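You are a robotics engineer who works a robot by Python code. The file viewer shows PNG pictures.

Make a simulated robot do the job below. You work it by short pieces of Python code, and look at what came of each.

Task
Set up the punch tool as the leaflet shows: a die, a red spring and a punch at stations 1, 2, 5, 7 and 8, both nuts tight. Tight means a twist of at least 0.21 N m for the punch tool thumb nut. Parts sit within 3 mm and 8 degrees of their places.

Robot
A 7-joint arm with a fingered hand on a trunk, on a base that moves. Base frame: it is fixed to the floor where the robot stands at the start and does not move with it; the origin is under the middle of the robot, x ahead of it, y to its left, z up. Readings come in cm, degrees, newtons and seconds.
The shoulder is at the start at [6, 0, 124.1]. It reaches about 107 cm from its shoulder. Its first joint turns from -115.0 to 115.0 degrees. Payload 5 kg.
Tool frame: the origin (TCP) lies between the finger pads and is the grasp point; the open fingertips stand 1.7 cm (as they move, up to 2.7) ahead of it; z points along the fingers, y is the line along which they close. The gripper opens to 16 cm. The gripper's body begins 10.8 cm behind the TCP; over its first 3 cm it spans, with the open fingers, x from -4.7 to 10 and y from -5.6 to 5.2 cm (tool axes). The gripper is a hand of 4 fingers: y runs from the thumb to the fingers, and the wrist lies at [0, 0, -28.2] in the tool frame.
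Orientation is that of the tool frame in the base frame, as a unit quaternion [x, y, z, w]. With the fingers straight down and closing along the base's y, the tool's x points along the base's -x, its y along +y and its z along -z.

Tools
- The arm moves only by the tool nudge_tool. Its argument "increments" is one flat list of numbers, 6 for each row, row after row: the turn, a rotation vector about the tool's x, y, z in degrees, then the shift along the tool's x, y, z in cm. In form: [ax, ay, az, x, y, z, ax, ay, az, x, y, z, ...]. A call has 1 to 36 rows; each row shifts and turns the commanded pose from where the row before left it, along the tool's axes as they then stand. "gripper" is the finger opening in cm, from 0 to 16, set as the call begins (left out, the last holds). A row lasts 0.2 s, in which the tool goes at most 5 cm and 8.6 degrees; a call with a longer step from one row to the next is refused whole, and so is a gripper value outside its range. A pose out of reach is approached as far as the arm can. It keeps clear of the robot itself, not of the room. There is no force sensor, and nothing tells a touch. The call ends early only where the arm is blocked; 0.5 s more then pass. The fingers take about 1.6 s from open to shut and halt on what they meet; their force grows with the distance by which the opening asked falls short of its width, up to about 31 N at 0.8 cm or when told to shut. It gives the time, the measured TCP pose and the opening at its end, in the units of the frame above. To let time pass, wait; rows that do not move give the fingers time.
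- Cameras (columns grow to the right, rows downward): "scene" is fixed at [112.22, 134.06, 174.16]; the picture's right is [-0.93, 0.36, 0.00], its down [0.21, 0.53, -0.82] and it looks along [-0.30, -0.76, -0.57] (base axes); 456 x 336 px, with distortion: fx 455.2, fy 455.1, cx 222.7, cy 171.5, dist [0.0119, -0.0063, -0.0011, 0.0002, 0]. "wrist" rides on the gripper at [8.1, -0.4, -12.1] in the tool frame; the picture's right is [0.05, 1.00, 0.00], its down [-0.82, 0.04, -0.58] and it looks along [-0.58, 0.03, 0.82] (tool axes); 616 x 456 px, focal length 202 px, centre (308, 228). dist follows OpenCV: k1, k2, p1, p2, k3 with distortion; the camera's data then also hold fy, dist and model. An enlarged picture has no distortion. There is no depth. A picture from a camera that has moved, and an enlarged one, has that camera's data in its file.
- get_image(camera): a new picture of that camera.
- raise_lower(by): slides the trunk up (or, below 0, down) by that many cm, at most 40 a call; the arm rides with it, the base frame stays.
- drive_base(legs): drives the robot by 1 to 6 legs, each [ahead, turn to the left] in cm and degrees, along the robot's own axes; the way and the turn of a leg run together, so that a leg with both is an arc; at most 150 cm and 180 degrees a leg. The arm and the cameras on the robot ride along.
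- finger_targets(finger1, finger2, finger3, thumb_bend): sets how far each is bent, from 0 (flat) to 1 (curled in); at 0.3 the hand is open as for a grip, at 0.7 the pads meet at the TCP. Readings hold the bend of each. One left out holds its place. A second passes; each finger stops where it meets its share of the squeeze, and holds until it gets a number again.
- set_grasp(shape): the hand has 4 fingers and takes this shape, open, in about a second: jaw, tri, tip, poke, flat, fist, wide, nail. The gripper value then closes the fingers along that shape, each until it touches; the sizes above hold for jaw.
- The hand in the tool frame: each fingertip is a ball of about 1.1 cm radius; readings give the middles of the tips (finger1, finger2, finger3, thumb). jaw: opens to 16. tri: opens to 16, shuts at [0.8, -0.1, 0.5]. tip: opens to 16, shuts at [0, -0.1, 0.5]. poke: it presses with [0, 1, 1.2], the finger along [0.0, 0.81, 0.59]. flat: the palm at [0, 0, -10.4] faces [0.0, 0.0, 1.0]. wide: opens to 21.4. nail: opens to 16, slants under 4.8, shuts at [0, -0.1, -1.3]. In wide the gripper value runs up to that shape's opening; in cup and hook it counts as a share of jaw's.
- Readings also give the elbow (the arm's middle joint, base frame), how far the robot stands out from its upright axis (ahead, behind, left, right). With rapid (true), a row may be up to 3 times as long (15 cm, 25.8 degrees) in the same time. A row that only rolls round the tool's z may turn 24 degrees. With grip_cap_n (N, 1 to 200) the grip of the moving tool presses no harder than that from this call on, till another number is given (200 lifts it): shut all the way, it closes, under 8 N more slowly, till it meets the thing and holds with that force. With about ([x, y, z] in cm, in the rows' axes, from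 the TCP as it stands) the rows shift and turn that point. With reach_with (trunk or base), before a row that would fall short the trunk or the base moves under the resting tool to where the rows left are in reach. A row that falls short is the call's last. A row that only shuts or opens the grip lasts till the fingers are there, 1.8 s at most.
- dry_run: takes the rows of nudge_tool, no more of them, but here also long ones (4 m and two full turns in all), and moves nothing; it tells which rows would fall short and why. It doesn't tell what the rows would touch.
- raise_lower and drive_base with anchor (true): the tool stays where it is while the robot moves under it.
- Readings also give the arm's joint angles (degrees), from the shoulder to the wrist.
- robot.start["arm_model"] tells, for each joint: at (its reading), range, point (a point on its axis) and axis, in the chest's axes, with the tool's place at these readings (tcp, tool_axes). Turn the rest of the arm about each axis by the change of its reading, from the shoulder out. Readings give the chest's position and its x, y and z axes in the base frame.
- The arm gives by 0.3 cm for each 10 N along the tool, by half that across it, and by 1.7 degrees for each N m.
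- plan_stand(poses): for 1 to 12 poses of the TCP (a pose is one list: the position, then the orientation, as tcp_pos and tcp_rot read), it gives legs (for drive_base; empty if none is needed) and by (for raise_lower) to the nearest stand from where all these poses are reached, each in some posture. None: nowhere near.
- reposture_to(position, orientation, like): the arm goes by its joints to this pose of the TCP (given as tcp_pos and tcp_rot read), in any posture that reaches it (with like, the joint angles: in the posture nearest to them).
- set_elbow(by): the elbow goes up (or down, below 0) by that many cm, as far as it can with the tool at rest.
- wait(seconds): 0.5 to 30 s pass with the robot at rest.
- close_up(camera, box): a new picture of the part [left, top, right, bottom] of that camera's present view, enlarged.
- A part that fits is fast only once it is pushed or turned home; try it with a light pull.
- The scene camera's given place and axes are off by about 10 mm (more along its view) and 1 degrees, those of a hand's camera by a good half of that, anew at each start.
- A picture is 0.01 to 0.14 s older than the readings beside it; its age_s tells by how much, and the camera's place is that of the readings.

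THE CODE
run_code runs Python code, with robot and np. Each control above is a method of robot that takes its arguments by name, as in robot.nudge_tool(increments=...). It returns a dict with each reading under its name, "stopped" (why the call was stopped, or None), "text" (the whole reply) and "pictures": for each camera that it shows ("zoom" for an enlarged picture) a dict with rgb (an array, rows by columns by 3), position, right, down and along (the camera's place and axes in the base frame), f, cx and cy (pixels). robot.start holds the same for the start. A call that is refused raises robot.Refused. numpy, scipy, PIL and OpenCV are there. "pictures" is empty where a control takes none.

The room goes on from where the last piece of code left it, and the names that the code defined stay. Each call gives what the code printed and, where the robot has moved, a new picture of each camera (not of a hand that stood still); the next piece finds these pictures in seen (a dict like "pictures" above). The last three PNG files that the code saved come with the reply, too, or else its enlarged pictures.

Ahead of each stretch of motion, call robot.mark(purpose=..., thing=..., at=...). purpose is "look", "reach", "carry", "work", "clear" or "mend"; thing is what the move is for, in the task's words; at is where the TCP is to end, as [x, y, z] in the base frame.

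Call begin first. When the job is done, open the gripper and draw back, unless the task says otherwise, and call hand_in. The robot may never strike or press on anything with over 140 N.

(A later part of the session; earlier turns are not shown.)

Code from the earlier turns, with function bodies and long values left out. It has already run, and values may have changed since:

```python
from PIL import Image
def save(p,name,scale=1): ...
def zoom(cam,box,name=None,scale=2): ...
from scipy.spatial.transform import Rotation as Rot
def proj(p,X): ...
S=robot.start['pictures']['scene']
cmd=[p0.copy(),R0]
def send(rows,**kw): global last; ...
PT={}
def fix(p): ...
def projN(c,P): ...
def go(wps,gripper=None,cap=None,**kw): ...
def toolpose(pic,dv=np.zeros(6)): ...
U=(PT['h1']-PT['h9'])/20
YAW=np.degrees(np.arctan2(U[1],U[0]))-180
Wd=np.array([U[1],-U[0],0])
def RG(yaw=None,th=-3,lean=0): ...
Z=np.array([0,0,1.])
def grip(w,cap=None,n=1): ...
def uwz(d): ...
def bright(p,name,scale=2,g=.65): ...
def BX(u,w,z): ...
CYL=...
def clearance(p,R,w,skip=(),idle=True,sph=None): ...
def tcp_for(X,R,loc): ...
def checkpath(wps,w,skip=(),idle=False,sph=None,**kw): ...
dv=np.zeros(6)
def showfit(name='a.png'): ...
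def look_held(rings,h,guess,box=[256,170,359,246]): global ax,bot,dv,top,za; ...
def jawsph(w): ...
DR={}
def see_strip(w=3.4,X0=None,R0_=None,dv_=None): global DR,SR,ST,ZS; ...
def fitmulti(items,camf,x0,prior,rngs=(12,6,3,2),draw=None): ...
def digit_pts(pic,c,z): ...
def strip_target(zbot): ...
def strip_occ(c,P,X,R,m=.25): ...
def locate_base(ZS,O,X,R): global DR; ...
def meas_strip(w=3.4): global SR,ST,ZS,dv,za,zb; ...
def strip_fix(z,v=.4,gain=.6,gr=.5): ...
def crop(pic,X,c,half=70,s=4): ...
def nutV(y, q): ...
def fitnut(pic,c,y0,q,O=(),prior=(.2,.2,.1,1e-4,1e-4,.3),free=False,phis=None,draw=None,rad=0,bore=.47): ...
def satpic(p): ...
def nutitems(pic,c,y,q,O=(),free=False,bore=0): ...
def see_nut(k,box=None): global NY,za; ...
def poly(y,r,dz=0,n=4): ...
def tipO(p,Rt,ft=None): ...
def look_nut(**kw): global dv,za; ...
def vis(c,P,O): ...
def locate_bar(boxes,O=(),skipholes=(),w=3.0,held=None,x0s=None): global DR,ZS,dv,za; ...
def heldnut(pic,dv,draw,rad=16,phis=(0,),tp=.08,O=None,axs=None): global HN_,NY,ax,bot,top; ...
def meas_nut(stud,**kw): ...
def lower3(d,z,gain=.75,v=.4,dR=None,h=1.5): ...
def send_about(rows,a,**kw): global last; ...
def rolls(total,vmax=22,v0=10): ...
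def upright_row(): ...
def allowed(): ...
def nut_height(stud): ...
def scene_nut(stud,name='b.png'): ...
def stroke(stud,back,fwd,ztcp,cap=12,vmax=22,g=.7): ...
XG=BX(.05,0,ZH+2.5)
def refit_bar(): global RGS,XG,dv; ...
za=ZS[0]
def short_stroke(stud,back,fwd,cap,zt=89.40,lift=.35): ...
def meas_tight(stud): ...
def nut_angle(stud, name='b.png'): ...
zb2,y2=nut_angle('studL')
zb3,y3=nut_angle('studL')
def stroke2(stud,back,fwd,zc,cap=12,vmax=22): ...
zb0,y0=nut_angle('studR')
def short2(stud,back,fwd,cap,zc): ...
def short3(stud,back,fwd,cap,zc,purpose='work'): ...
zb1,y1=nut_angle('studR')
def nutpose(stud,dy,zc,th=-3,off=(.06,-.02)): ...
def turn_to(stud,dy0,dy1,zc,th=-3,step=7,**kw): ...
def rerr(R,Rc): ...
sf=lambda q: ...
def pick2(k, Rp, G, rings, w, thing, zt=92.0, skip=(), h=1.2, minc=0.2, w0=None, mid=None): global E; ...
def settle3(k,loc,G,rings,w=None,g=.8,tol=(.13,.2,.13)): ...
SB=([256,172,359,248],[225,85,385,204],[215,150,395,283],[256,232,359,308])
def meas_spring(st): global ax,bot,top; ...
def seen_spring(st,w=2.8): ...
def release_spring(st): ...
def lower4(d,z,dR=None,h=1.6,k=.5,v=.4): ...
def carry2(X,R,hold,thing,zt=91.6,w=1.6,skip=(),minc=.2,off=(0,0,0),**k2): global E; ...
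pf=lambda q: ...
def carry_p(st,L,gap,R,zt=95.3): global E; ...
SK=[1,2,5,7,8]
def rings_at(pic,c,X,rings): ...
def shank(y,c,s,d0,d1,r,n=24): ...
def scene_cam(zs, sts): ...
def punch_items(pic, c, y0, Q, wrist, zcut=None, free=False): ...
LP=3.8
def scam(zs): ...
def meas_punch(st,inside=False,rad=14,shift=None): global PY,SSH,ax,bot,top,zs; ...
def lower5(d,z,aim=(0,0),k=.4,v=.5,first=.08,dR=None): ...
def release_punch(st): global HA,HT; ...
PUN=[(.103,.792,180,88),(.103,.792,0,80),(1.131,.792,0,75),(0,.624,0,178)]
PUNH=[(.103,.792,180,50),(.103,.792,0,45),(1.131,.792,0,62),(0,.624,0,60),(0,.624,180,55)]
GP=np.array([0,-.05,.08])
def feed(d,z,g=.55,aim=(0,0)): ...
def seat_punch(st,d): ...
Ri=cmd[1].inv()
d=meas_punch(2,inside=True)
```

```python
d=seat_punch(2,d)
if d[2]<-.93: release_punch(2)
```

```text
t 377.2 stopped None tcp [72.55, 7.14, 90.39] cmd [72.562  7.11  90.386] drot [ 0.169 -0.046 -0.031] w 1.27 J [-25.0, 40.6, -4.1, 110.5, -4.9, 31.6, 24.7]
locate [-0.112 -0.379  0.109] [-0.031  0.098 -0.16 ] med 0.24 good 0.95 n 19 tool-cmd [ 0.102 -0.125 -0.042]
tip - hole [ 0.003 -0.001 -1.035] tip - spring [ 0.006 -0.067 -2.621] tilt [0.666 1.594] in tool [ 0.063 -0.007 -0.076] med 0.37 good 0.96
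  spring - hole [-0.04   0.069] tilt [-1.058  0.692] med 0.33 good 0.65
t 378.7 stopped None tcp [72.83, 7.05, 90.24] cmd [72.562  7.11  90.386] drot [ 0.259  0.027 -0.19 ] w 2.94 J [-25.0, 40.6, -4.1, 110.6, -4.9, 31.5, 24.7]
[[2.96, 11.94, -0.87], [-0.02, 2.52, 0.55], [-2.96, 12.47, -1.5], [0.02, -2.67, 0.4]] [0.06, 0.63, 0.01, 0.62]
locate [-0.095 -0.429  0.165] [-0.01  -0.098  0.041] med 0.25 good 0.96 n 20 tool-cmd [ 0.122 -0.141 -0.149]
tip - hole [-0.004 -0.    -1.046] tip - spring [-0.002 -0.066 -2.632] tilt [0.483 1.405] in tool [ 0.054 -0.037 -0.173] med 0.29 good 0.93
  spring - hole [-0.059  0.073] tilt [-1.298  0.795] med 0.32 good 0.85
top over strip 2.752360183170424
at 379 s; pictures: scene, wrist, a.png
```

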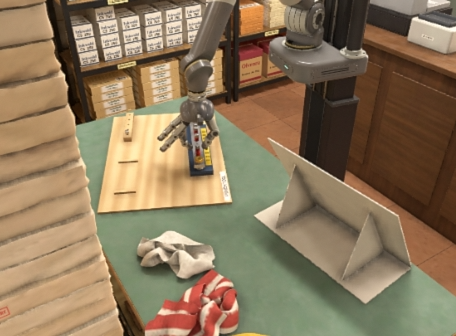

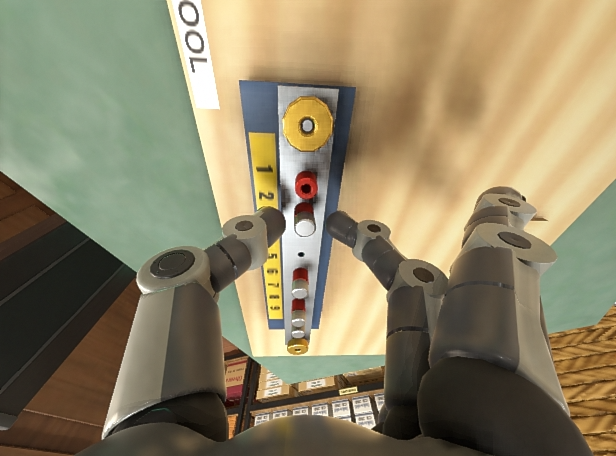

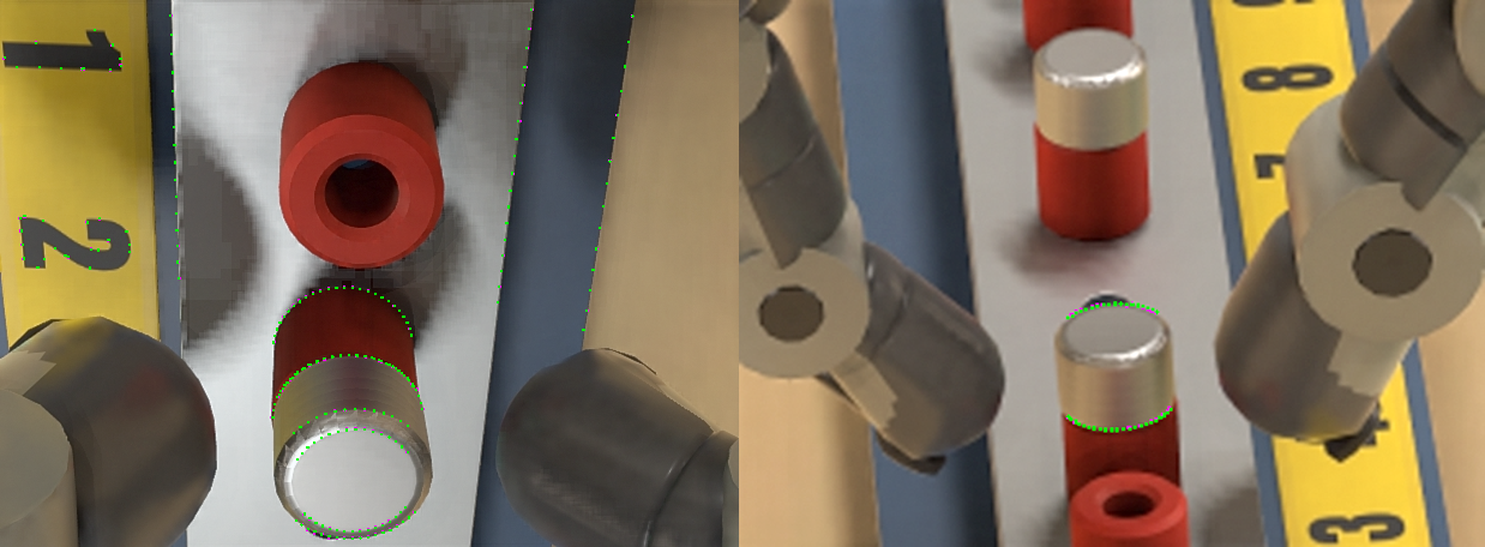

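```python
EM=np.array([.08,-.1,-.05])
loc=pick2('p5',RG(YAW,-2),GP,PUN,2.9,'punch',zt=93.9,h=1.3)
loc=settle3('p5',loc,GP,PUN,g=.6)
```

```text
path clearance (0.52, 'on2', 0) every row is in reach
t 381.6 stopped None tcp [92.34, -18.51, 88.16] cmd [ 92.439 -18.48   88.202] drot [-0.041  0.026 -0.19 ] w 2.95 J [3.6, 60.8, -3.1, 71.1, -10.9, 53.8, -8.1]
["joints allow a turn about the tool's z of: [230.0, -190.0]"]
p5 seen-known [ 0.062 -0.053  0.092] in tool [-0.016  0.107  1.36 ] med 0.29 good 0.88 tool-cmd [-0.145  0.041  0.016]
t 382.5 stopped None tcp [92.56, -18.42, 86.93] cmd [ 92.57  -18.525  86.925] drot [-0.131 -0.043 -0.192] w 2.95 J [3.7, 62.3, -3.0, 70.2, -10.6, 53.0, -7.9]
p5 seen-known [ 0.038 -0.019 -0.013] in tool [0.093 0.023 0.063] med 0.30 good 0.89 tool-cmd [-0.154 -0.084 -0.106]
at 383 s; pictures: scene, wrist, a.png
```

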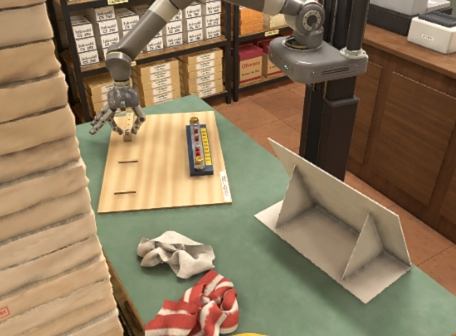

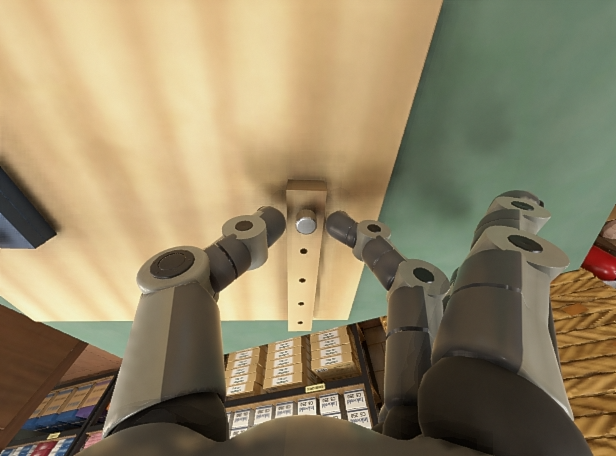

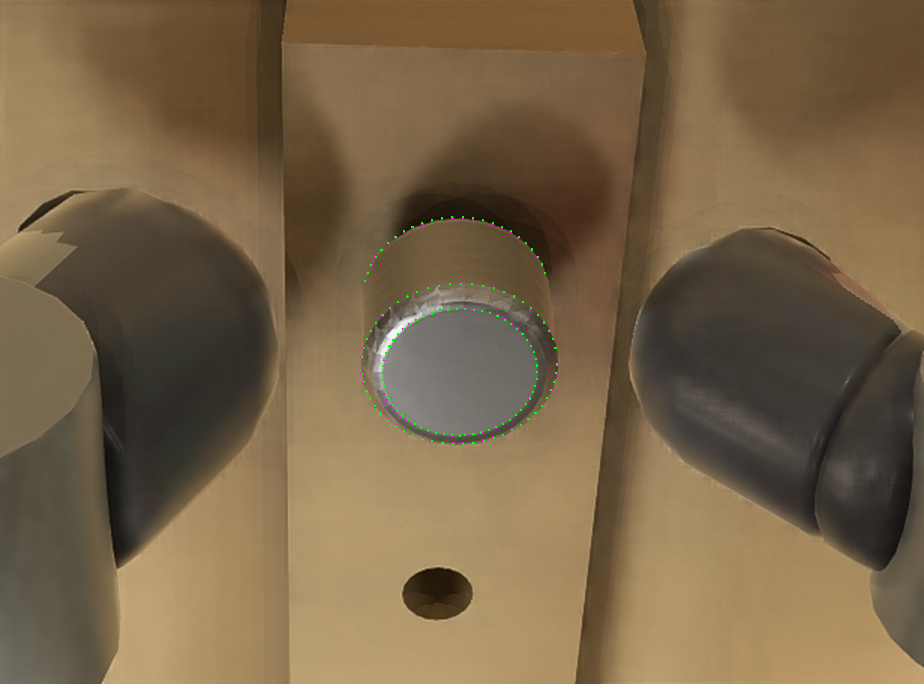

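```python
grip(0,8);g=look_held(PUNH,3.8,loc);assert abs(g[0])<.25 and g[2]<.4
HA=Rot.from_euler('x',2.8,degrees=True).apply([0,0,-1]);CYL.pop('p5');EM=np.array([.07,-.14,-.22])
carry_p(1,LP,.55,RG(YAW,-3));d=meas_punch(1,rad=20,shift=[1])
```

```text
t 384.0 stopped None tcp [92.58, -18.42, 86.91] cmd [ 92.57  -18.525  86.925] drot [-0.13  -0.042 -0.282] w 1.35 J [3.7, 62.3, -3.0, 70.2, -10.6, 53.0, -7.9]
[[2.94, 11.2, -0.39], [0.04, 1.49, 0.65], [-2.88, 11.48, -0.73], [-0.02, -1.92, 0.24]] [0.13, 0.68, 0.1, 0.66]
held top [ 92.318 -18.508  86.786] tilt u,w deg [ 0.707 -1.73 ] med 0.25 good 0.89
in tool [ 0.073 -0.137 -0.   ]
path clearance (0.46, 'on1', 13) every row is in reach
t 387.4 stopped None tcp [73.32, 9.49, 93.77] cmd [73.335  9.491 93.802] drot [ 0.456 -0.069 -0.193] w 1.25 J [-28.0, 37.6, -4.7, 108.7, -7.1, 36.9, 26.4]
["joints allow a turn about the tool's z of: [220.0, -240.0]"]
locate [-0.257 -0.328  0.118] [-0.066  0.049 -0.024] med 0.22 good 0.97 n 19 tool-cmd [-0.077 -0.075 -0.081]
scene shift [-0.005 -0.028] 0.24831450106310898 0.921875
tip - hole [0.042 0.058 2.334] tip - spring [ 0.007 -0.032  0.765] tilt [ 1.359 -1.529] in tool [ 0.146 -0.094 -0.072] med 0.33 good 0.89
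  spring - hole [0.055 0.089] tilt [ 0.222 -0.194] med 0.09 good 0.97
at 387 s; pictures: scene, wrist, a.png
```

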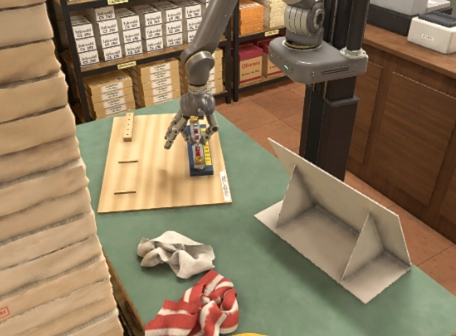

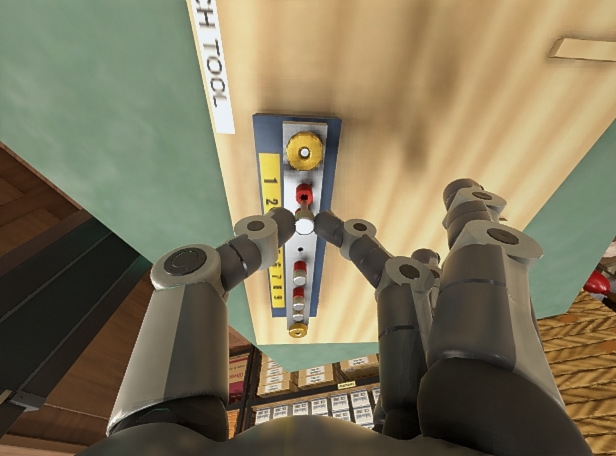

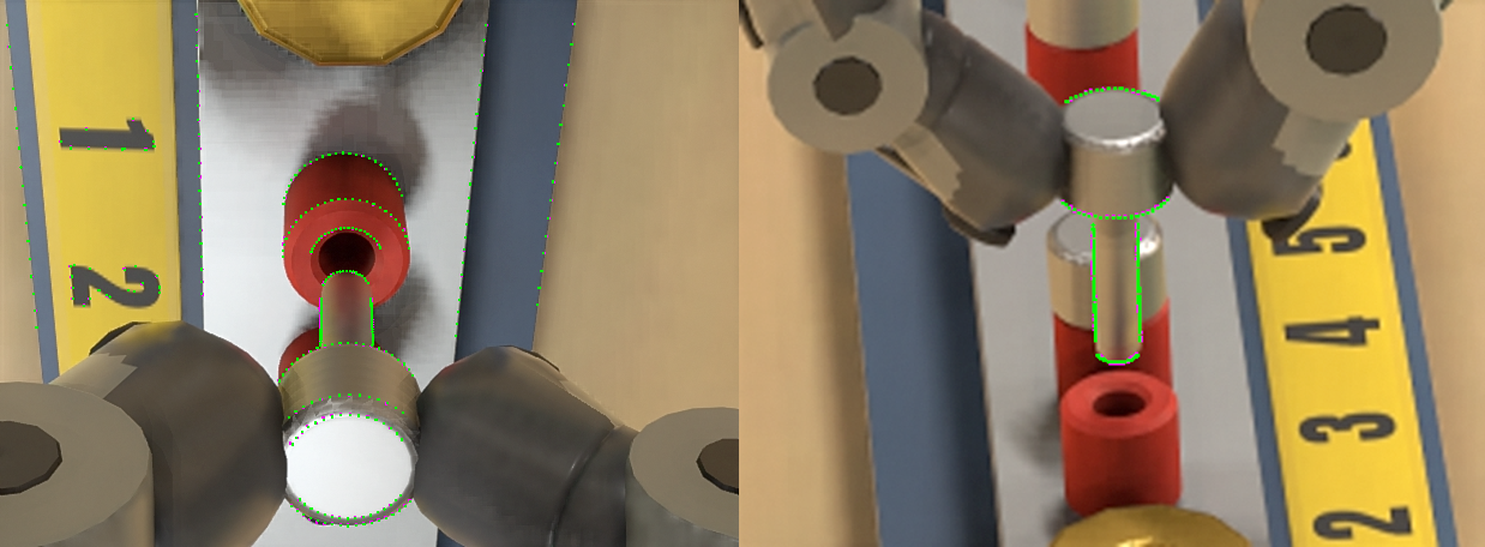

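```python
feed(d,1.55,g=1,aim=(.03,.0));d=meas_punch(1)
```

```text
t 388.6 stopped None tcp [73.4, 9.4, 92.94] cmd [73.275  9.495 93.018] drot [-0.116 -0.08  -0.032] w 1.25 J [-28.2, 38.5, -4.9, 108.8, -6.8, 35.3, 27.1]
locate [-0.141 -0.277  0.097] [-0.042  0.07  -0.175] med 0.24 good 0.97 n 19 tool-cmd [ 0.085 -0.182 -0.146]
tip - hole [-0.051  0.214  1.451] tip - spring [-0.086  0.124 -0.117] tilt [ 1.373 -1.944] in tool [ 0.127 -0.093 -0.039] med 0.37 good 0.87
  spring - hole [0.032 0.129] tilt [-0.386  1.027] med 0.12 good 0.96
at 389 s; pictures: scene, wrist, a.png
```

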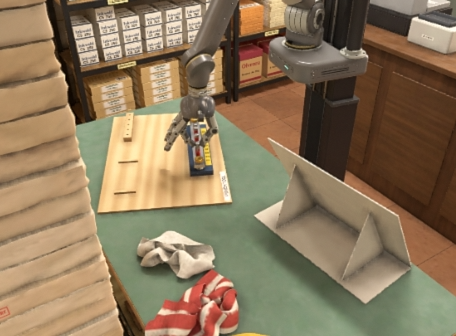

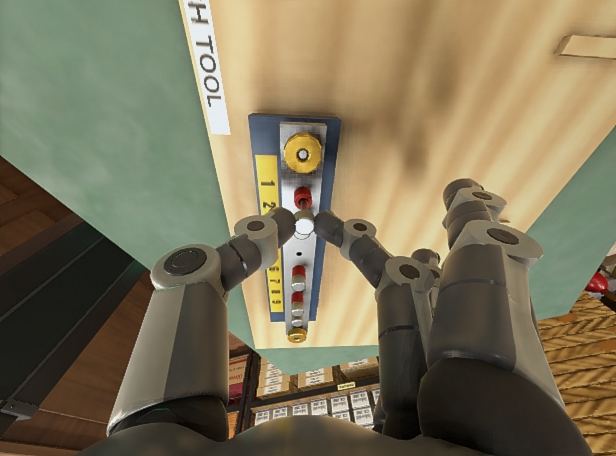

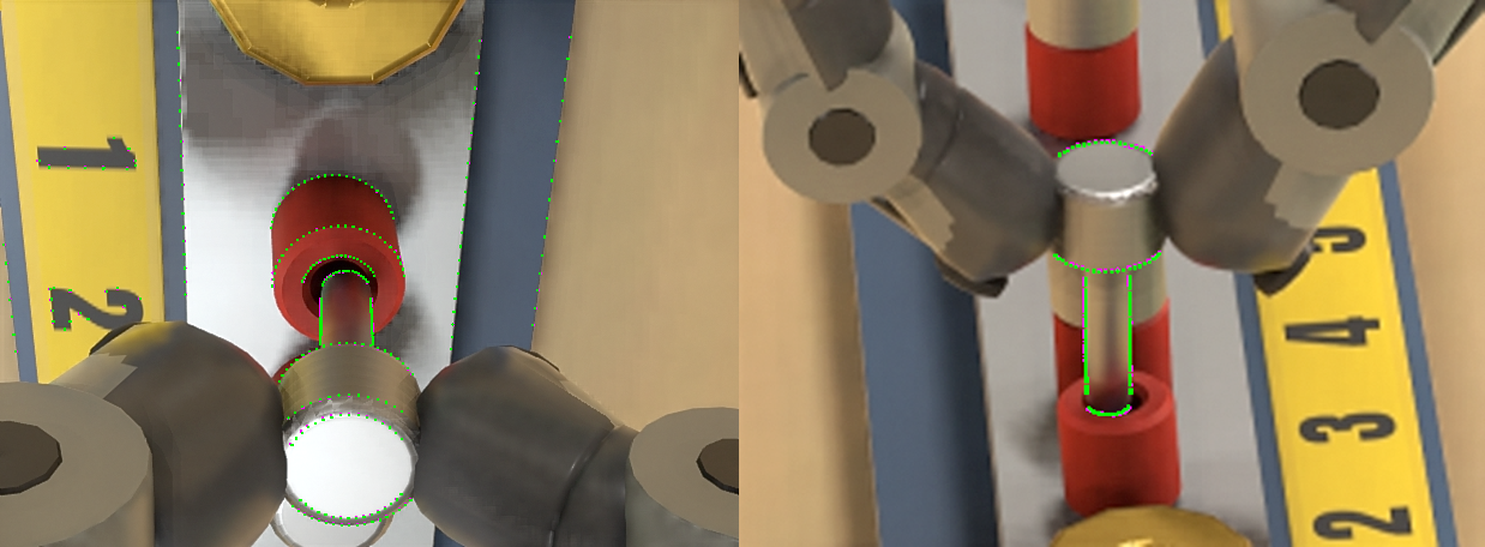

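```python
Ri=cmd[1].inv();send([[0,0,0,*Ri.apply(-.14*Wd+.02*U)]]+[[0,0,0,*Ri.apply(-.275*Z)]]*4);d=meas_punch(1,inside=True)
```

```text
t 389.8 stopped None tcp [73.23, 9.62, 91.84] cmd [73.145  9.55  91.918] drot [-0.116 -0.08  -0.032] w 1.25 J [-28.3, 39.8, -4.8, 108.8, -6.4, 33.9, 27.6]
locate [-0.111 -0.335  0.199] [-0.164  0.041  0.001] med 0.23 good 0.94 n 17 tool-cmd [ 0.107 -0.116 -0.138]
tip - hole [0.043 0.088 0.439] tip - spring [ 0.008 -0.002 -1.129] tilt [ 2.106 -2.2  ] in tool [ 0.18  -0.095 -0.117] med 0.40 good 0.79
  spring - hole [0.052 0.088] tilt [ 0.181 -0.18 ] med 0.08 good 0.84
at 390 s; pictures: scene, wrist, a.png
```

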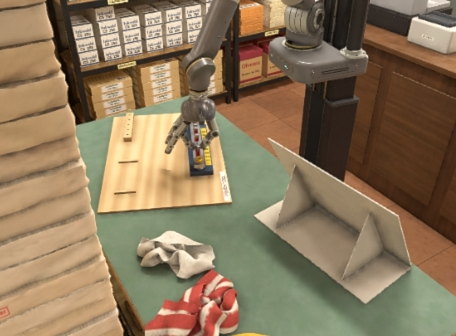

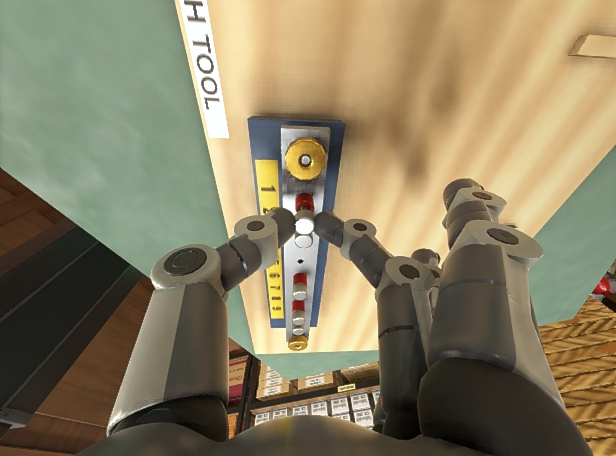

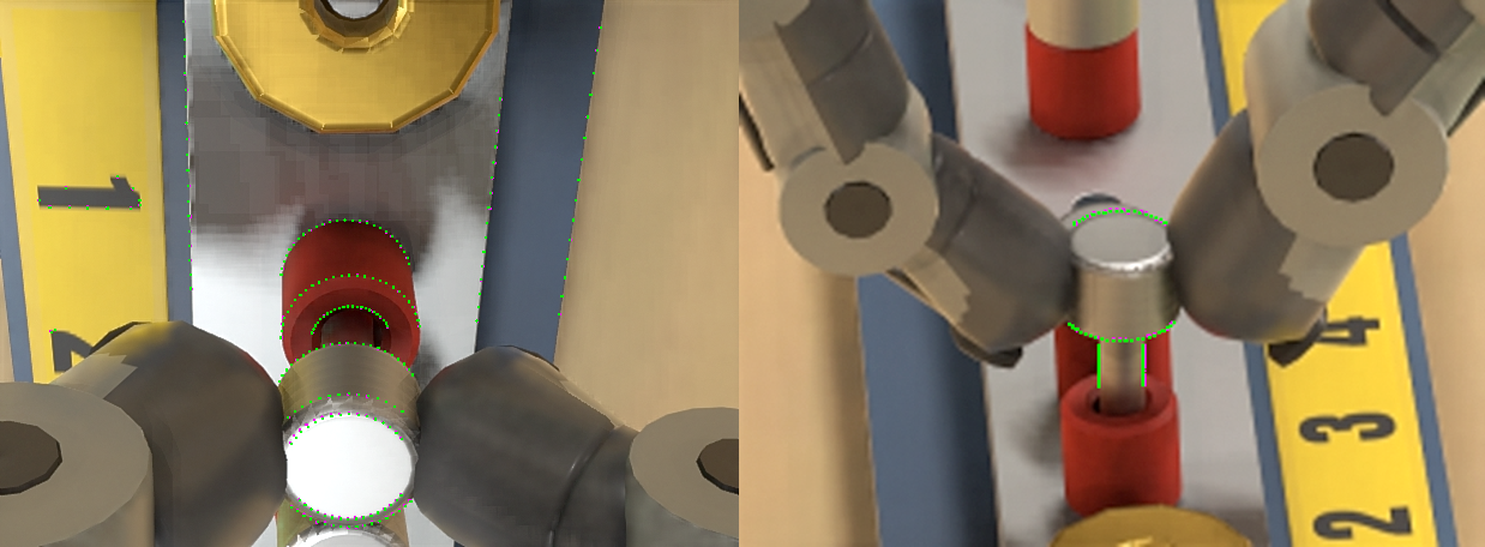

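```python
Ri=cmd[1].inv();send([[0,0,0,*Ri.apply(-.06*Wd-.08*Z)]]+[[0,0,0,*Ri.apply(-.23*Z)]]*3);d=meas_punch(1,inside=True)
```

```text
t 390.9 stopped None tcp [73.38, 9.58, 90.99] cmd [73.087  9.566 91.148] drot [-0.025 -0.01  -0.03 ] w 1.25 J [-28.2, 40.8, -4.7, 108.5, -6.1, 33.1, 27.8]
locate [-0.329 -0.332  0.056] [-0.176  0.015 -0.15 ] med 0.30 good 0.95 n 17 tool-cmd [ 0.182 -0.081 -0.121]
tip - hole [ 0.004  0.113 -0.316] tip - spring [-0.03   0.022 -1.885] tilt [ 3.68  -2.777] in tool [ 0.192 -0.113 -0.109] med 0.45 good 0.83
  spring - hole [0.063 0.063] tilt [ 0.428 -0.633] med 0.27 good 0.69
at 391 s; pictures: scene, wrist, a.png
```

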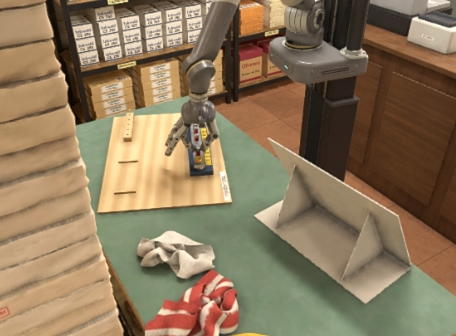

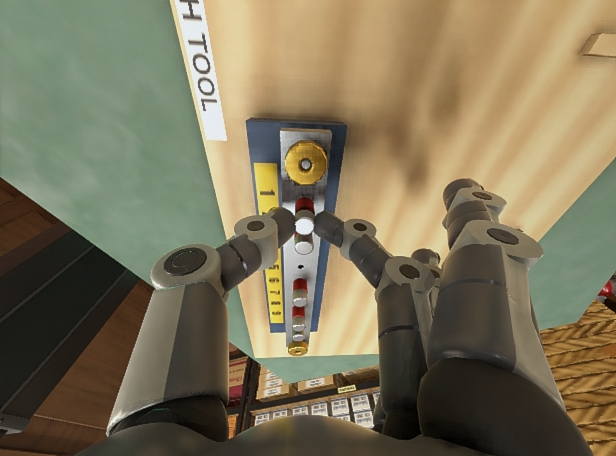

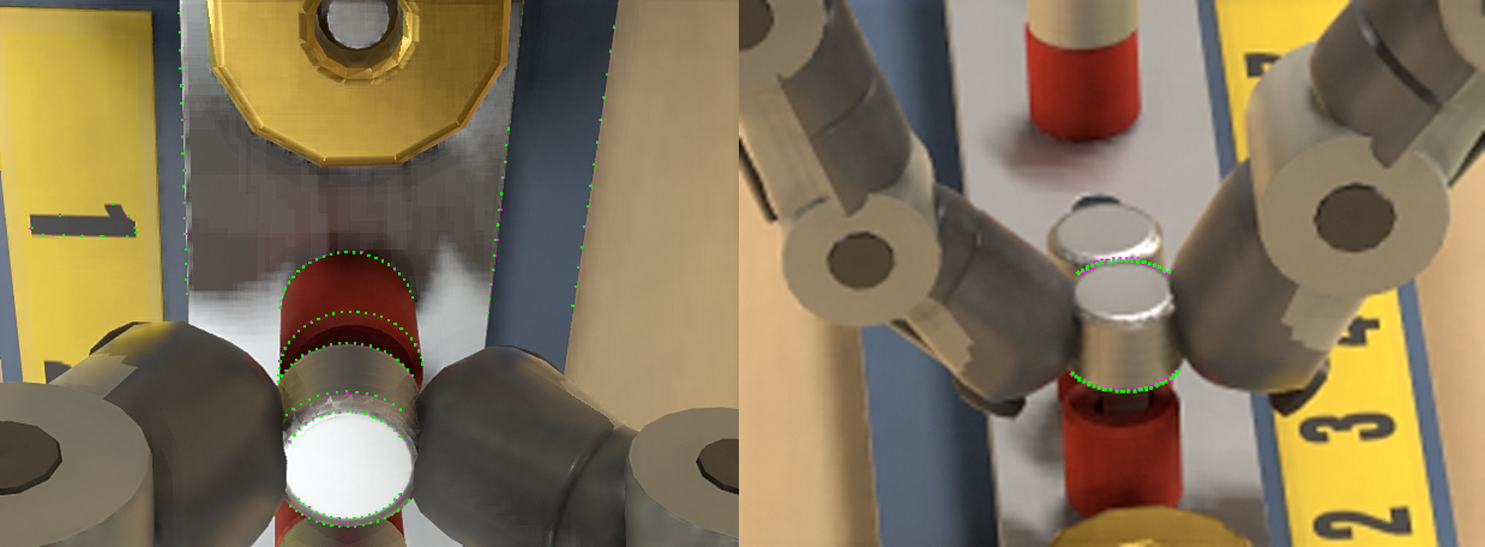

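```python
d=seat_punch(1,d+[0,0,-.04])
if d[2]<-.88: release_punch(1)
```

```text
t 392.0 stopped None tcp [73.2, 9.51, 90.36] cmd [73.089  9.462 90.424] drot [-0.186  0.011 -0.03 ] w 1.25 J [-28.0, 41.5, -4.6, 108.6, -5.8, 32.1, 27.9]
locate [-0.232 -0.323  0.035] [-0.052  0.111 -0.03 ] med 0.28 good 0.91 n 16 tool-cmd [ 0.16  -0.109 -0.073]
tip - hole [ 0.017  0.025 -1.049] tip - spring [-0.018 -0.065 -2.618] tilt [ 0.532 -0.797] in tool [ 0.128 -0.086 -0.061] med 0.28 good 0.94
  spring - hole [0.017 0.022] tilt [-0.611  0.171] med 0.24 good 0.59
t 393.5 stopped None tcp [73.2, 9.48, 90.33] cmd [73.089  9.462 90.424] drot [-0.186  0.011 -0.03 ] w 2.92 J [-28.0, 41.5, -4.6, 108.6, -5.8, 32.0, 27.9]
[[2.99, 12.34, -1.31], [0.01, 2.45, 0.52], [-3.03, 12.0, -1.12], [-0.04, -2.66, 0.37]] [0.02, 0.63, 0.04, 0.62]
locate [-0.213 -0.331  0.024] [-0.062  0.077 -0.021] med 0.24 good 0.93 n 16 tool-cmd [ 0.15  -0.172 -0.105]
tip - hole [-0.022  0.01  -1.058] tip - spring [-0.056 -0.08  -2.627] tilt [ 0.655 -0.134] in tool [ 0.162 -0.063 -0.082] med 0.24 good 0.94
  spring - hole [0.009 0.024] tilt [-0.169 -0.099] med 0.22 good 0.57
top over strip 2.7412664652426315
at 393 s; pictures: scene, wrist, a.png
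```

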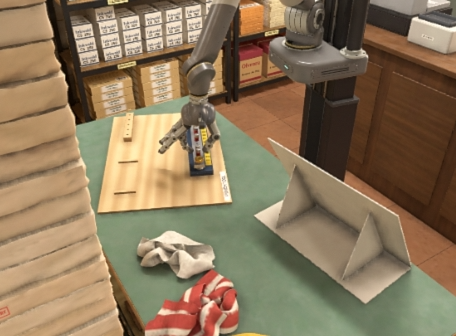

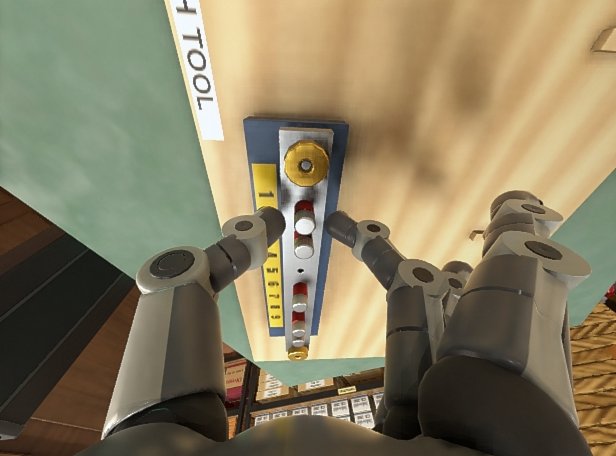

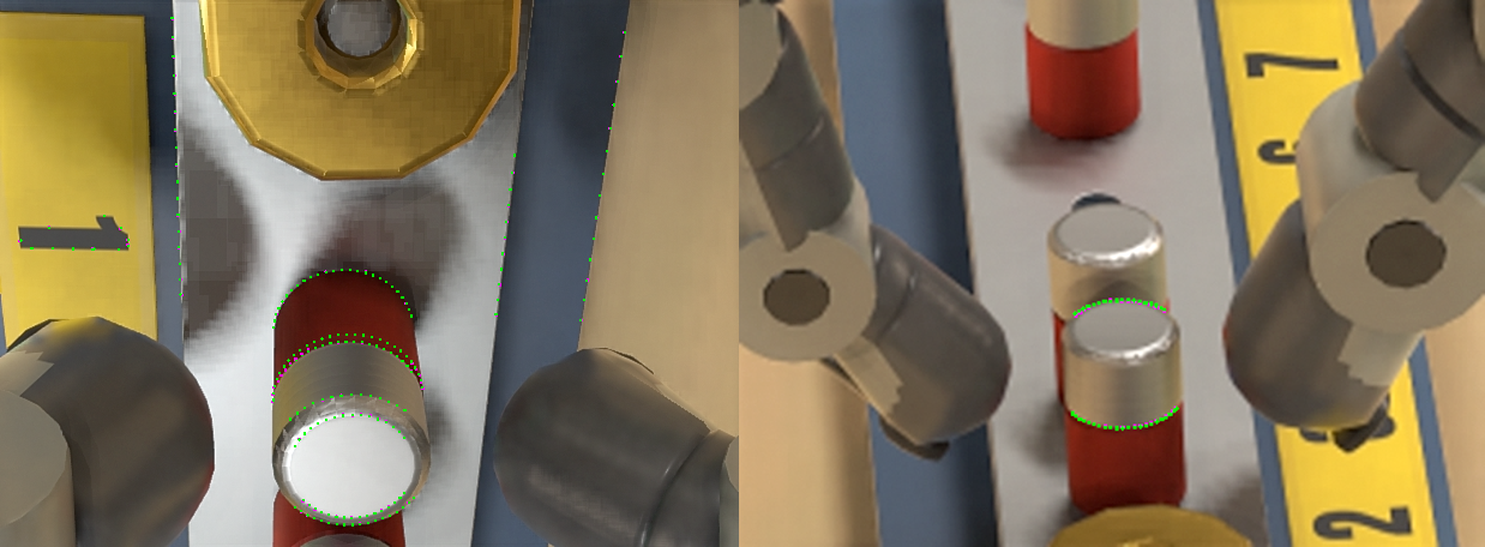

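```python
EM=np.array([.1,-.14,-.13]);E=EM.copy()
Rn=RG(YAW+18,-2);TN=np.r_[PT['studR'][:2],89.157];GN2=np.array([0,-.1,.15]);tgt=tcp_for(TN,Rn,GN2);up=cmd[0].copy();up[2]=93.9
wps=[(up,cmd[1]),(np.r_[tgt[:2],93.9],Rn),(tgt+1.6*Z,Rn)]
c=checkpath(wps,2.9,skip=('studR',),idle=False);c2=checkpath(wps,4.3,skip=('studR',),idle=False);assert c[0]>.2
print([clearance(tgt+E,RG(YAW+a,-2),2.5,skip=('onR','studR','bar')) for a in(18,5,-10)])
robot.mark(purpose='reach',thing='thumb nut',at=list(tgt));r=go(wps,gripper=4.3);print(allowed())
locate_bar(SB,held=(np.array([0,-.1,1.75]),np.array([0,0,-1.]),1.3,1.5),w=4.3,skipholes=SK);showfit();p,Rt=toolpose(za,dv);loc=Rt.inv().apply(TN-p);print(loc)
```

```text
path clearance (0.24, 'onR', 9) every row is in reach
path clearance (0.69, 'onR', 9) every row is in reach
[(1.37, 'sR'), (1.37, 'sR'), (1.38, 'sR')]
t 396.0 stopped None tcp [67.38, -13.68, 90.89] cmd [ 66.987 -13.642  91.04 ] drot [-0.032  0.187  0.182] w 4.29 J [5.8, 33.1, 2.6, 125.9, -8.5, 22.0, -10.6]
["joints allow a turn about the tool's z of: [260.0, -210.0]"]
locate [ 0.169  0.239 -0.024] [ 0.09  -0.094 -0.055] med 0.30 good 0.96 n 15 tool-cmd [ 0.363 -0.096 -0.063]
[-0.038 -0.419  1.808]
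at 396 s; pictures: scene, wrist, a.png
```

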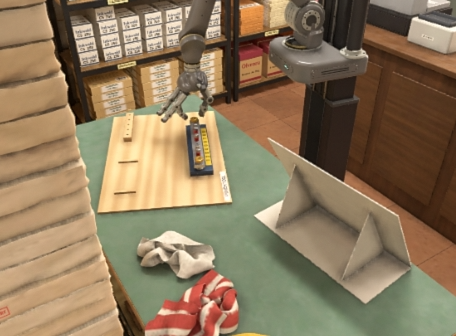

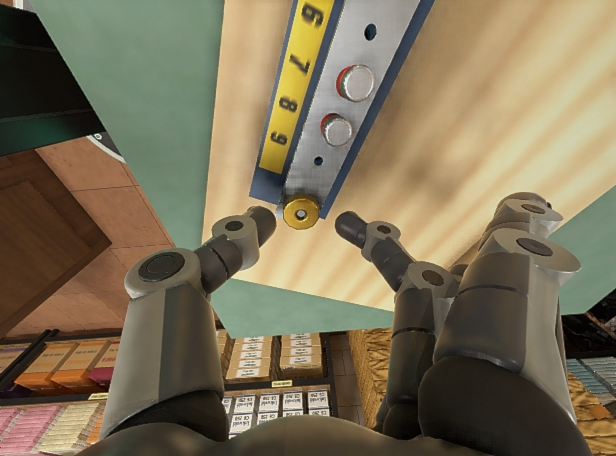

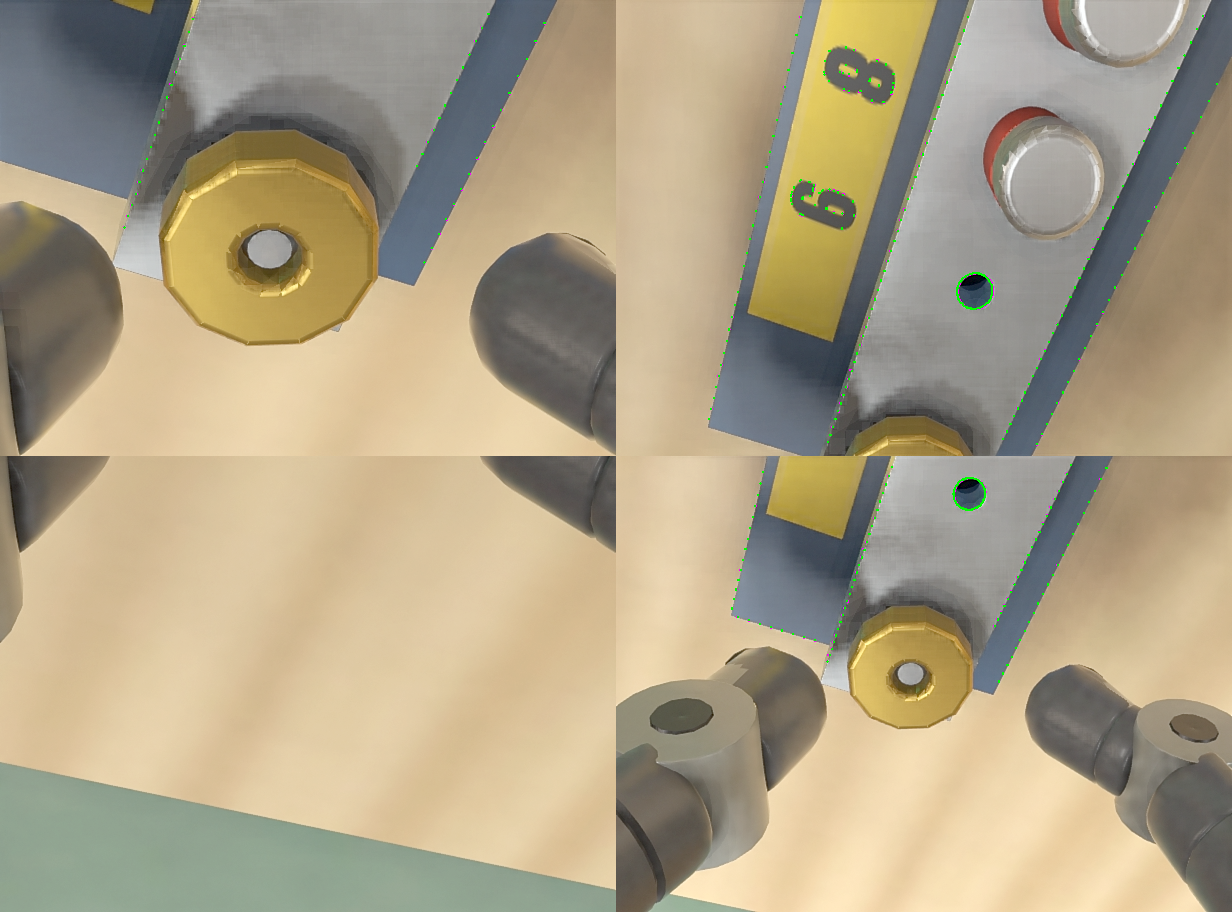

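```python
dd=cmd[1].apply((loc-GN2)*[.5,.6,1]);t=cmd[0]+dd
go([(np.r_[t[:2],cmd[0][2]+.4*dd[2]],cmd[1]),(t,cmd[1])],v=.8,vstart=.6,vend=.5,blend=.3)
HT=np.array([0,-.1,.15]);HA=cmd[1].inv().apply(Z)
p0_,R0_=locate_bar(SB,held=(HT,HA,1.3,1.5),w=4.3,skipholes=SK);HT=R0_.inv().apply(TN-p0_);print('nut in tool',HT,'free',rerr(R0_,cmd[1]))
HN_=R0_.inv().apply([np.cos(np.radians(18.7)),np.sin(np.radians(18.7)),0]);heldnut(za,dv,DR,rad=16,phis=(0,),tp=.005);showfit();a=nut_angle('studR','b.png')
```

```text
t 396.9 stopped None tcp [67.25, -13.62, 89.41] cmd [ 66.855 -13.668  89.377] drot [-0.028  0.025  0.179] w 4.29 J [5.5, 35.3, 2.3, 125.9, -8.1, 19.5, -9.8]
locate [0.063 0.136 0.054] [ 0.063 -0.042 -0.03 ] med 0.32 good 0.96 n 15 tool-cmd [ 0.296 -0.072 -0.047]
nut in tool [-0.04  -0.166  0.168] free [0.176 0.135 0.076]
nut top [-14.057   0.043  89.094] tilt [-0.073  0.184] turn 21.7 in hand 11.2 in tool [-0.108 -0.144  0.232] med 0.23 good 0.89
nut [-13.913  -0.039  89.148] tilt [ 0. -0.] turn 23.3  med 0.26 good 0.89
at 397 s; pictures: scene, wrist, a.png, b.png
```

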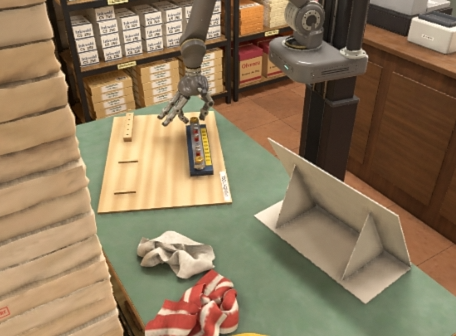

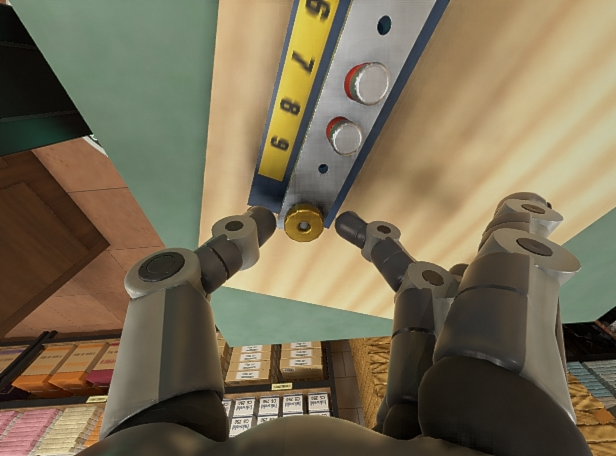

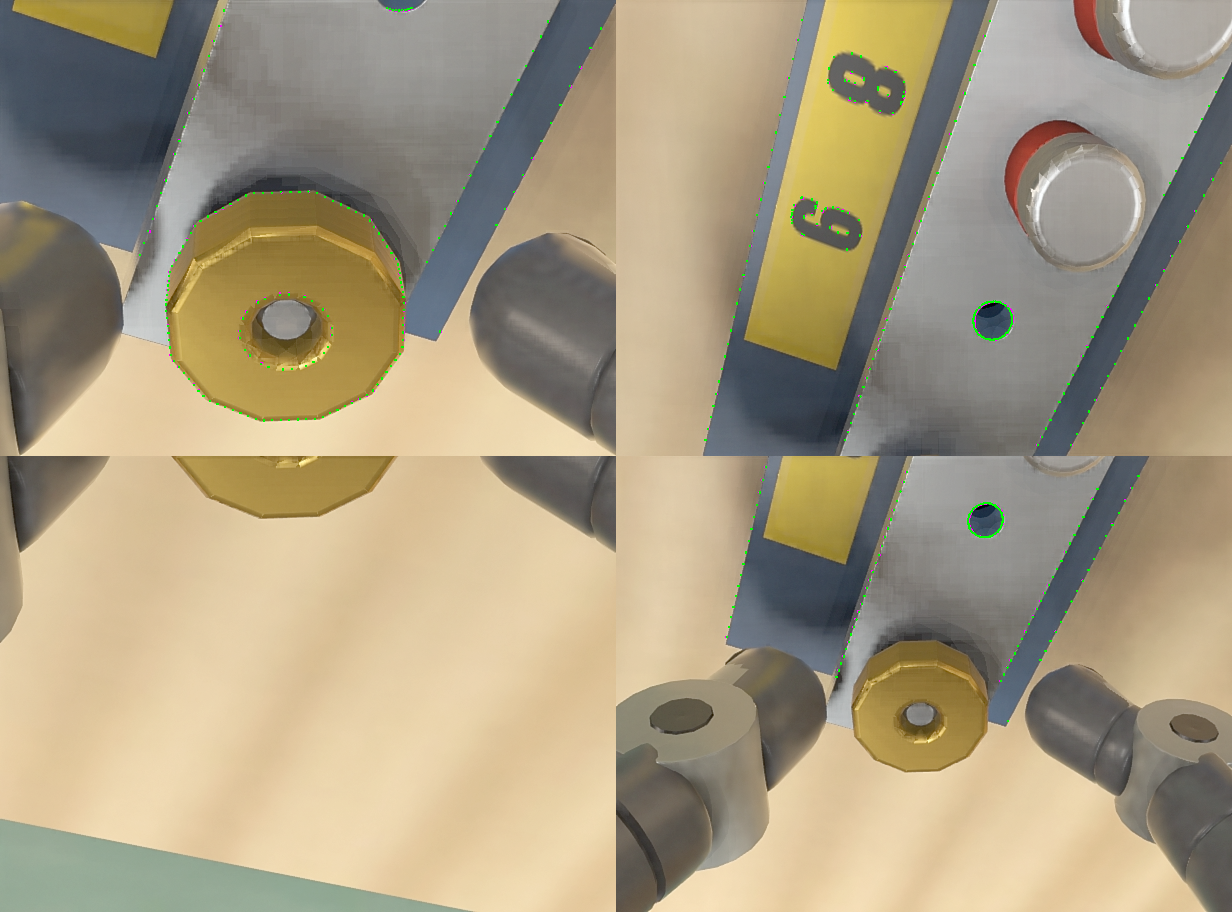

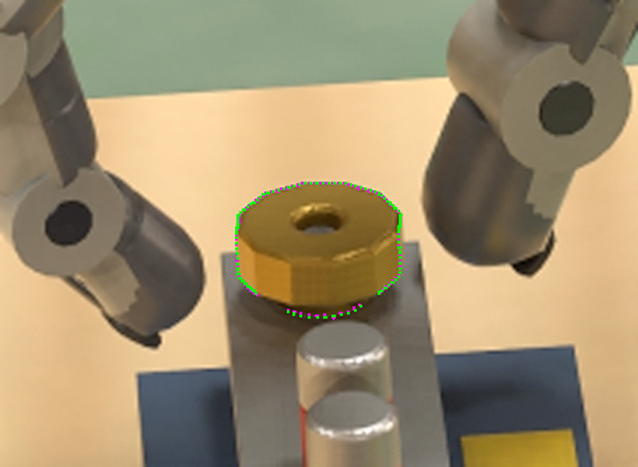

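```python
zR=a[0];zL,yL=nut_angle('studL','c.png')
def crop(z): 
    im=np.array(z['rgb']).astype(float);h,w=im.shape[:2];im=im[int(h*.3):int(h*.75),int(w*.3):int(w*.7)];return np.array(Image.fromarray(np.clip((im/255)**.8*290,0,255).astype(np.uint8)).resize((600,490),Image.BICUBIC))
save({'rgb':np.vstack([np.hstack([crop(zb1),crop(zR)]),np.hstack([crop(zb3),crop(zL)])])},'a.png')
```

```text
nut [14.034 -0.001 89.154] tilt [-0.  0.] turn 1.2  med 0.28 good 0.87
at 397 s; pictures: c.png, a.png
```

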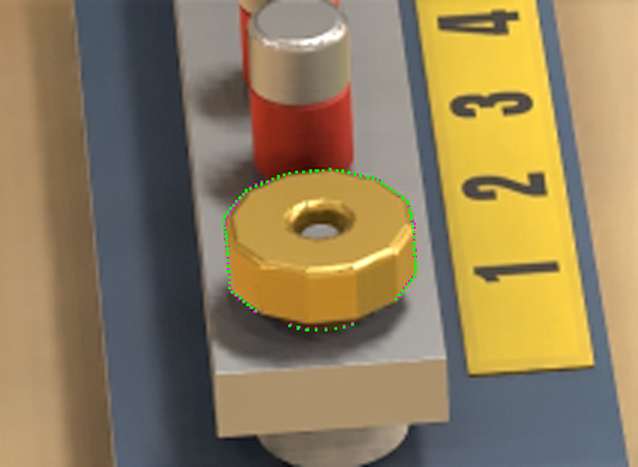

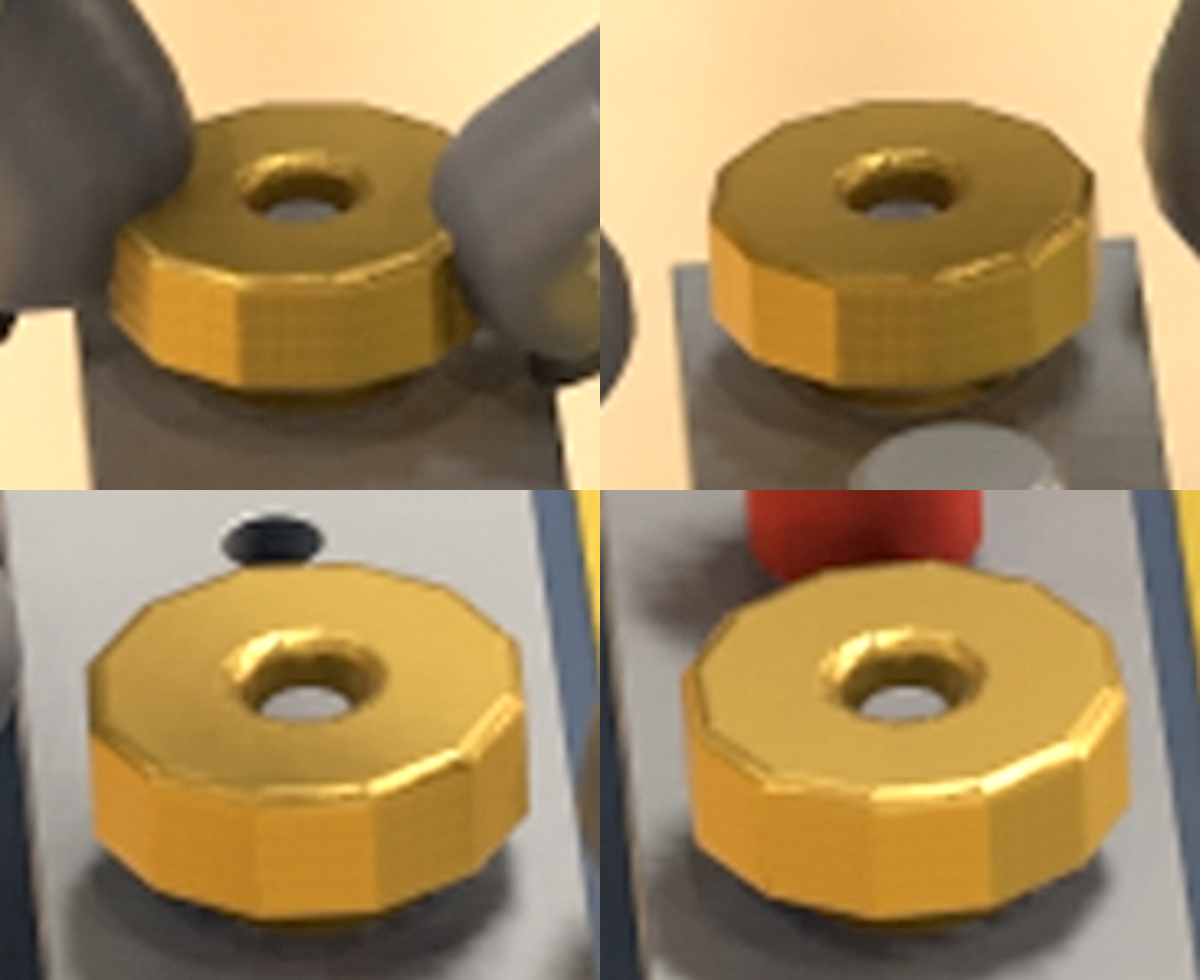

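```python
from scipy.ndimage import map_coordinates,gaussian_filter1d
NC={'studR':BX(-13.96,-.035,89.13),'studL':BX(14.035,-.015,89.15)}
def facet(z,stud,span=42):
    c=fix(z);X=NC[stud];d=c['position']-X;a0=np.degrees(np.arctan2(d[1],d[0]));az=a0+np.arange(-span,span+.01,.25)
    im=np.array(z['rgb']).astype(float);pr=0
    for dz in np.linspace(.28,.66,9):
        P=X+np.c_[1.495*np.cos(np.radians(az)),1.495*np.sin(np.radians(az)),-dz+0*az];uv=projN(c,P)
        pr=pr+np.array([map_coordinates(im[:,:,k],[uv[:,1],uv[:,0]],order=1) for k in range(3)])
    g=np.sqrt((gaussian_filter1d(pr/9,4,axis=1,order=1)**2).sum(0));w=np.clip(np.minimum(az-az[0],az[-1]-az)/5,0,1)
    s=(w*g**3*np.exp(12j*np.radians(az))).sum();return round(np.degrees(np.angle(s))/12%30,1),round(abs(s)/(w*g**3).sum(),2)
print('R: after 4th turn',facet(zb0,'studR'),'after stroke B',facet(zb1,'studR'),'now',facet(zR,'studR'))
print('L: slipping',facet(zb2,'studL'),'released',facet(zb3,'studL'),'now',facet(zL,'studL'))
```

```text
R: after 4th turn (np.float64(5.1), np.float64(0.97)) after stroke B (np.float64(21.9), np.float64(0.97)) now (np.float64(21.4), np.float64(0.98))
L: slipping (np.float64(29.2), np.float64(0.78)) released (np.float64(28.8), np.float64(0.97)) now (np.float64(2.7), np.float64(0.98))
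at 397 s; pictures: none, as the robot has not moved
```

```python
def twist(ang,n,cap,A=(0,-.12,.5)):
    zl=cmd[1].inv().apply(-Z)*ang/n
    r=send_about([[0]*6]+[[*zl,0,0,0]]*n,A,gripper=0,grip_cap_n=cap);print(r['fingertips']);return r
def gauge(stud):
    p_,R_=locate_bar(SB,held=(HT,HA,1.3,1.5),w=2.6,skipholes=SK);showfit()
    X=np.r_[PT[stud][:2],XG[2]+1.5];u,v=proj(fix(S),X-.5*Z);zb=zoom('scene',[u-14,v-11,u+14,v+10]);bright(zb,'b.png',1.4,.8)
    print('wrist error',rerr(R_,cmd[1]),uwz(p_-cmd[0]),'facets',facet(zb,stud,34));return p_,R_,zb
print(facet(zR,'studR',34))
robot.mark(purpose='work',thing='thumb nut',at=list(cmd[0]))
twist(24,3,28);g1=gauge('studR')
```

```text
(np.float64(21.4), np.float64(0.98))
t 399.2 stopped None tcp [67.22, -13.3, 89.25] cmd [ 66.848 -13.71   89.377] drot [-0.006  0.3   -0.615] w 2.5 J [-0.6, 35.4, -3.5, 125.8, 0.8, 19.5, 6.3]
[[3.03, 10.4, 0.09], [-0.04, 1.85, 0.55], [-3.0, 9.89, 0.27], [-0.08, -2.43, 0.32]]
locate [ 0.072  0.165 -0.004] [ 0.134 -0.063 -0.061] med 0.29 good 0.93 n 16 tool-cmd [ 0.411  0.283 -0.095]
wrist error [ 0.047  0.228 -0.673] [ 0.38   0.323 -0.095] facets (np.float64(17.3), np.float64(0.89))
at 399 s; pictures: scene, wrist, a.png, b.png
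```

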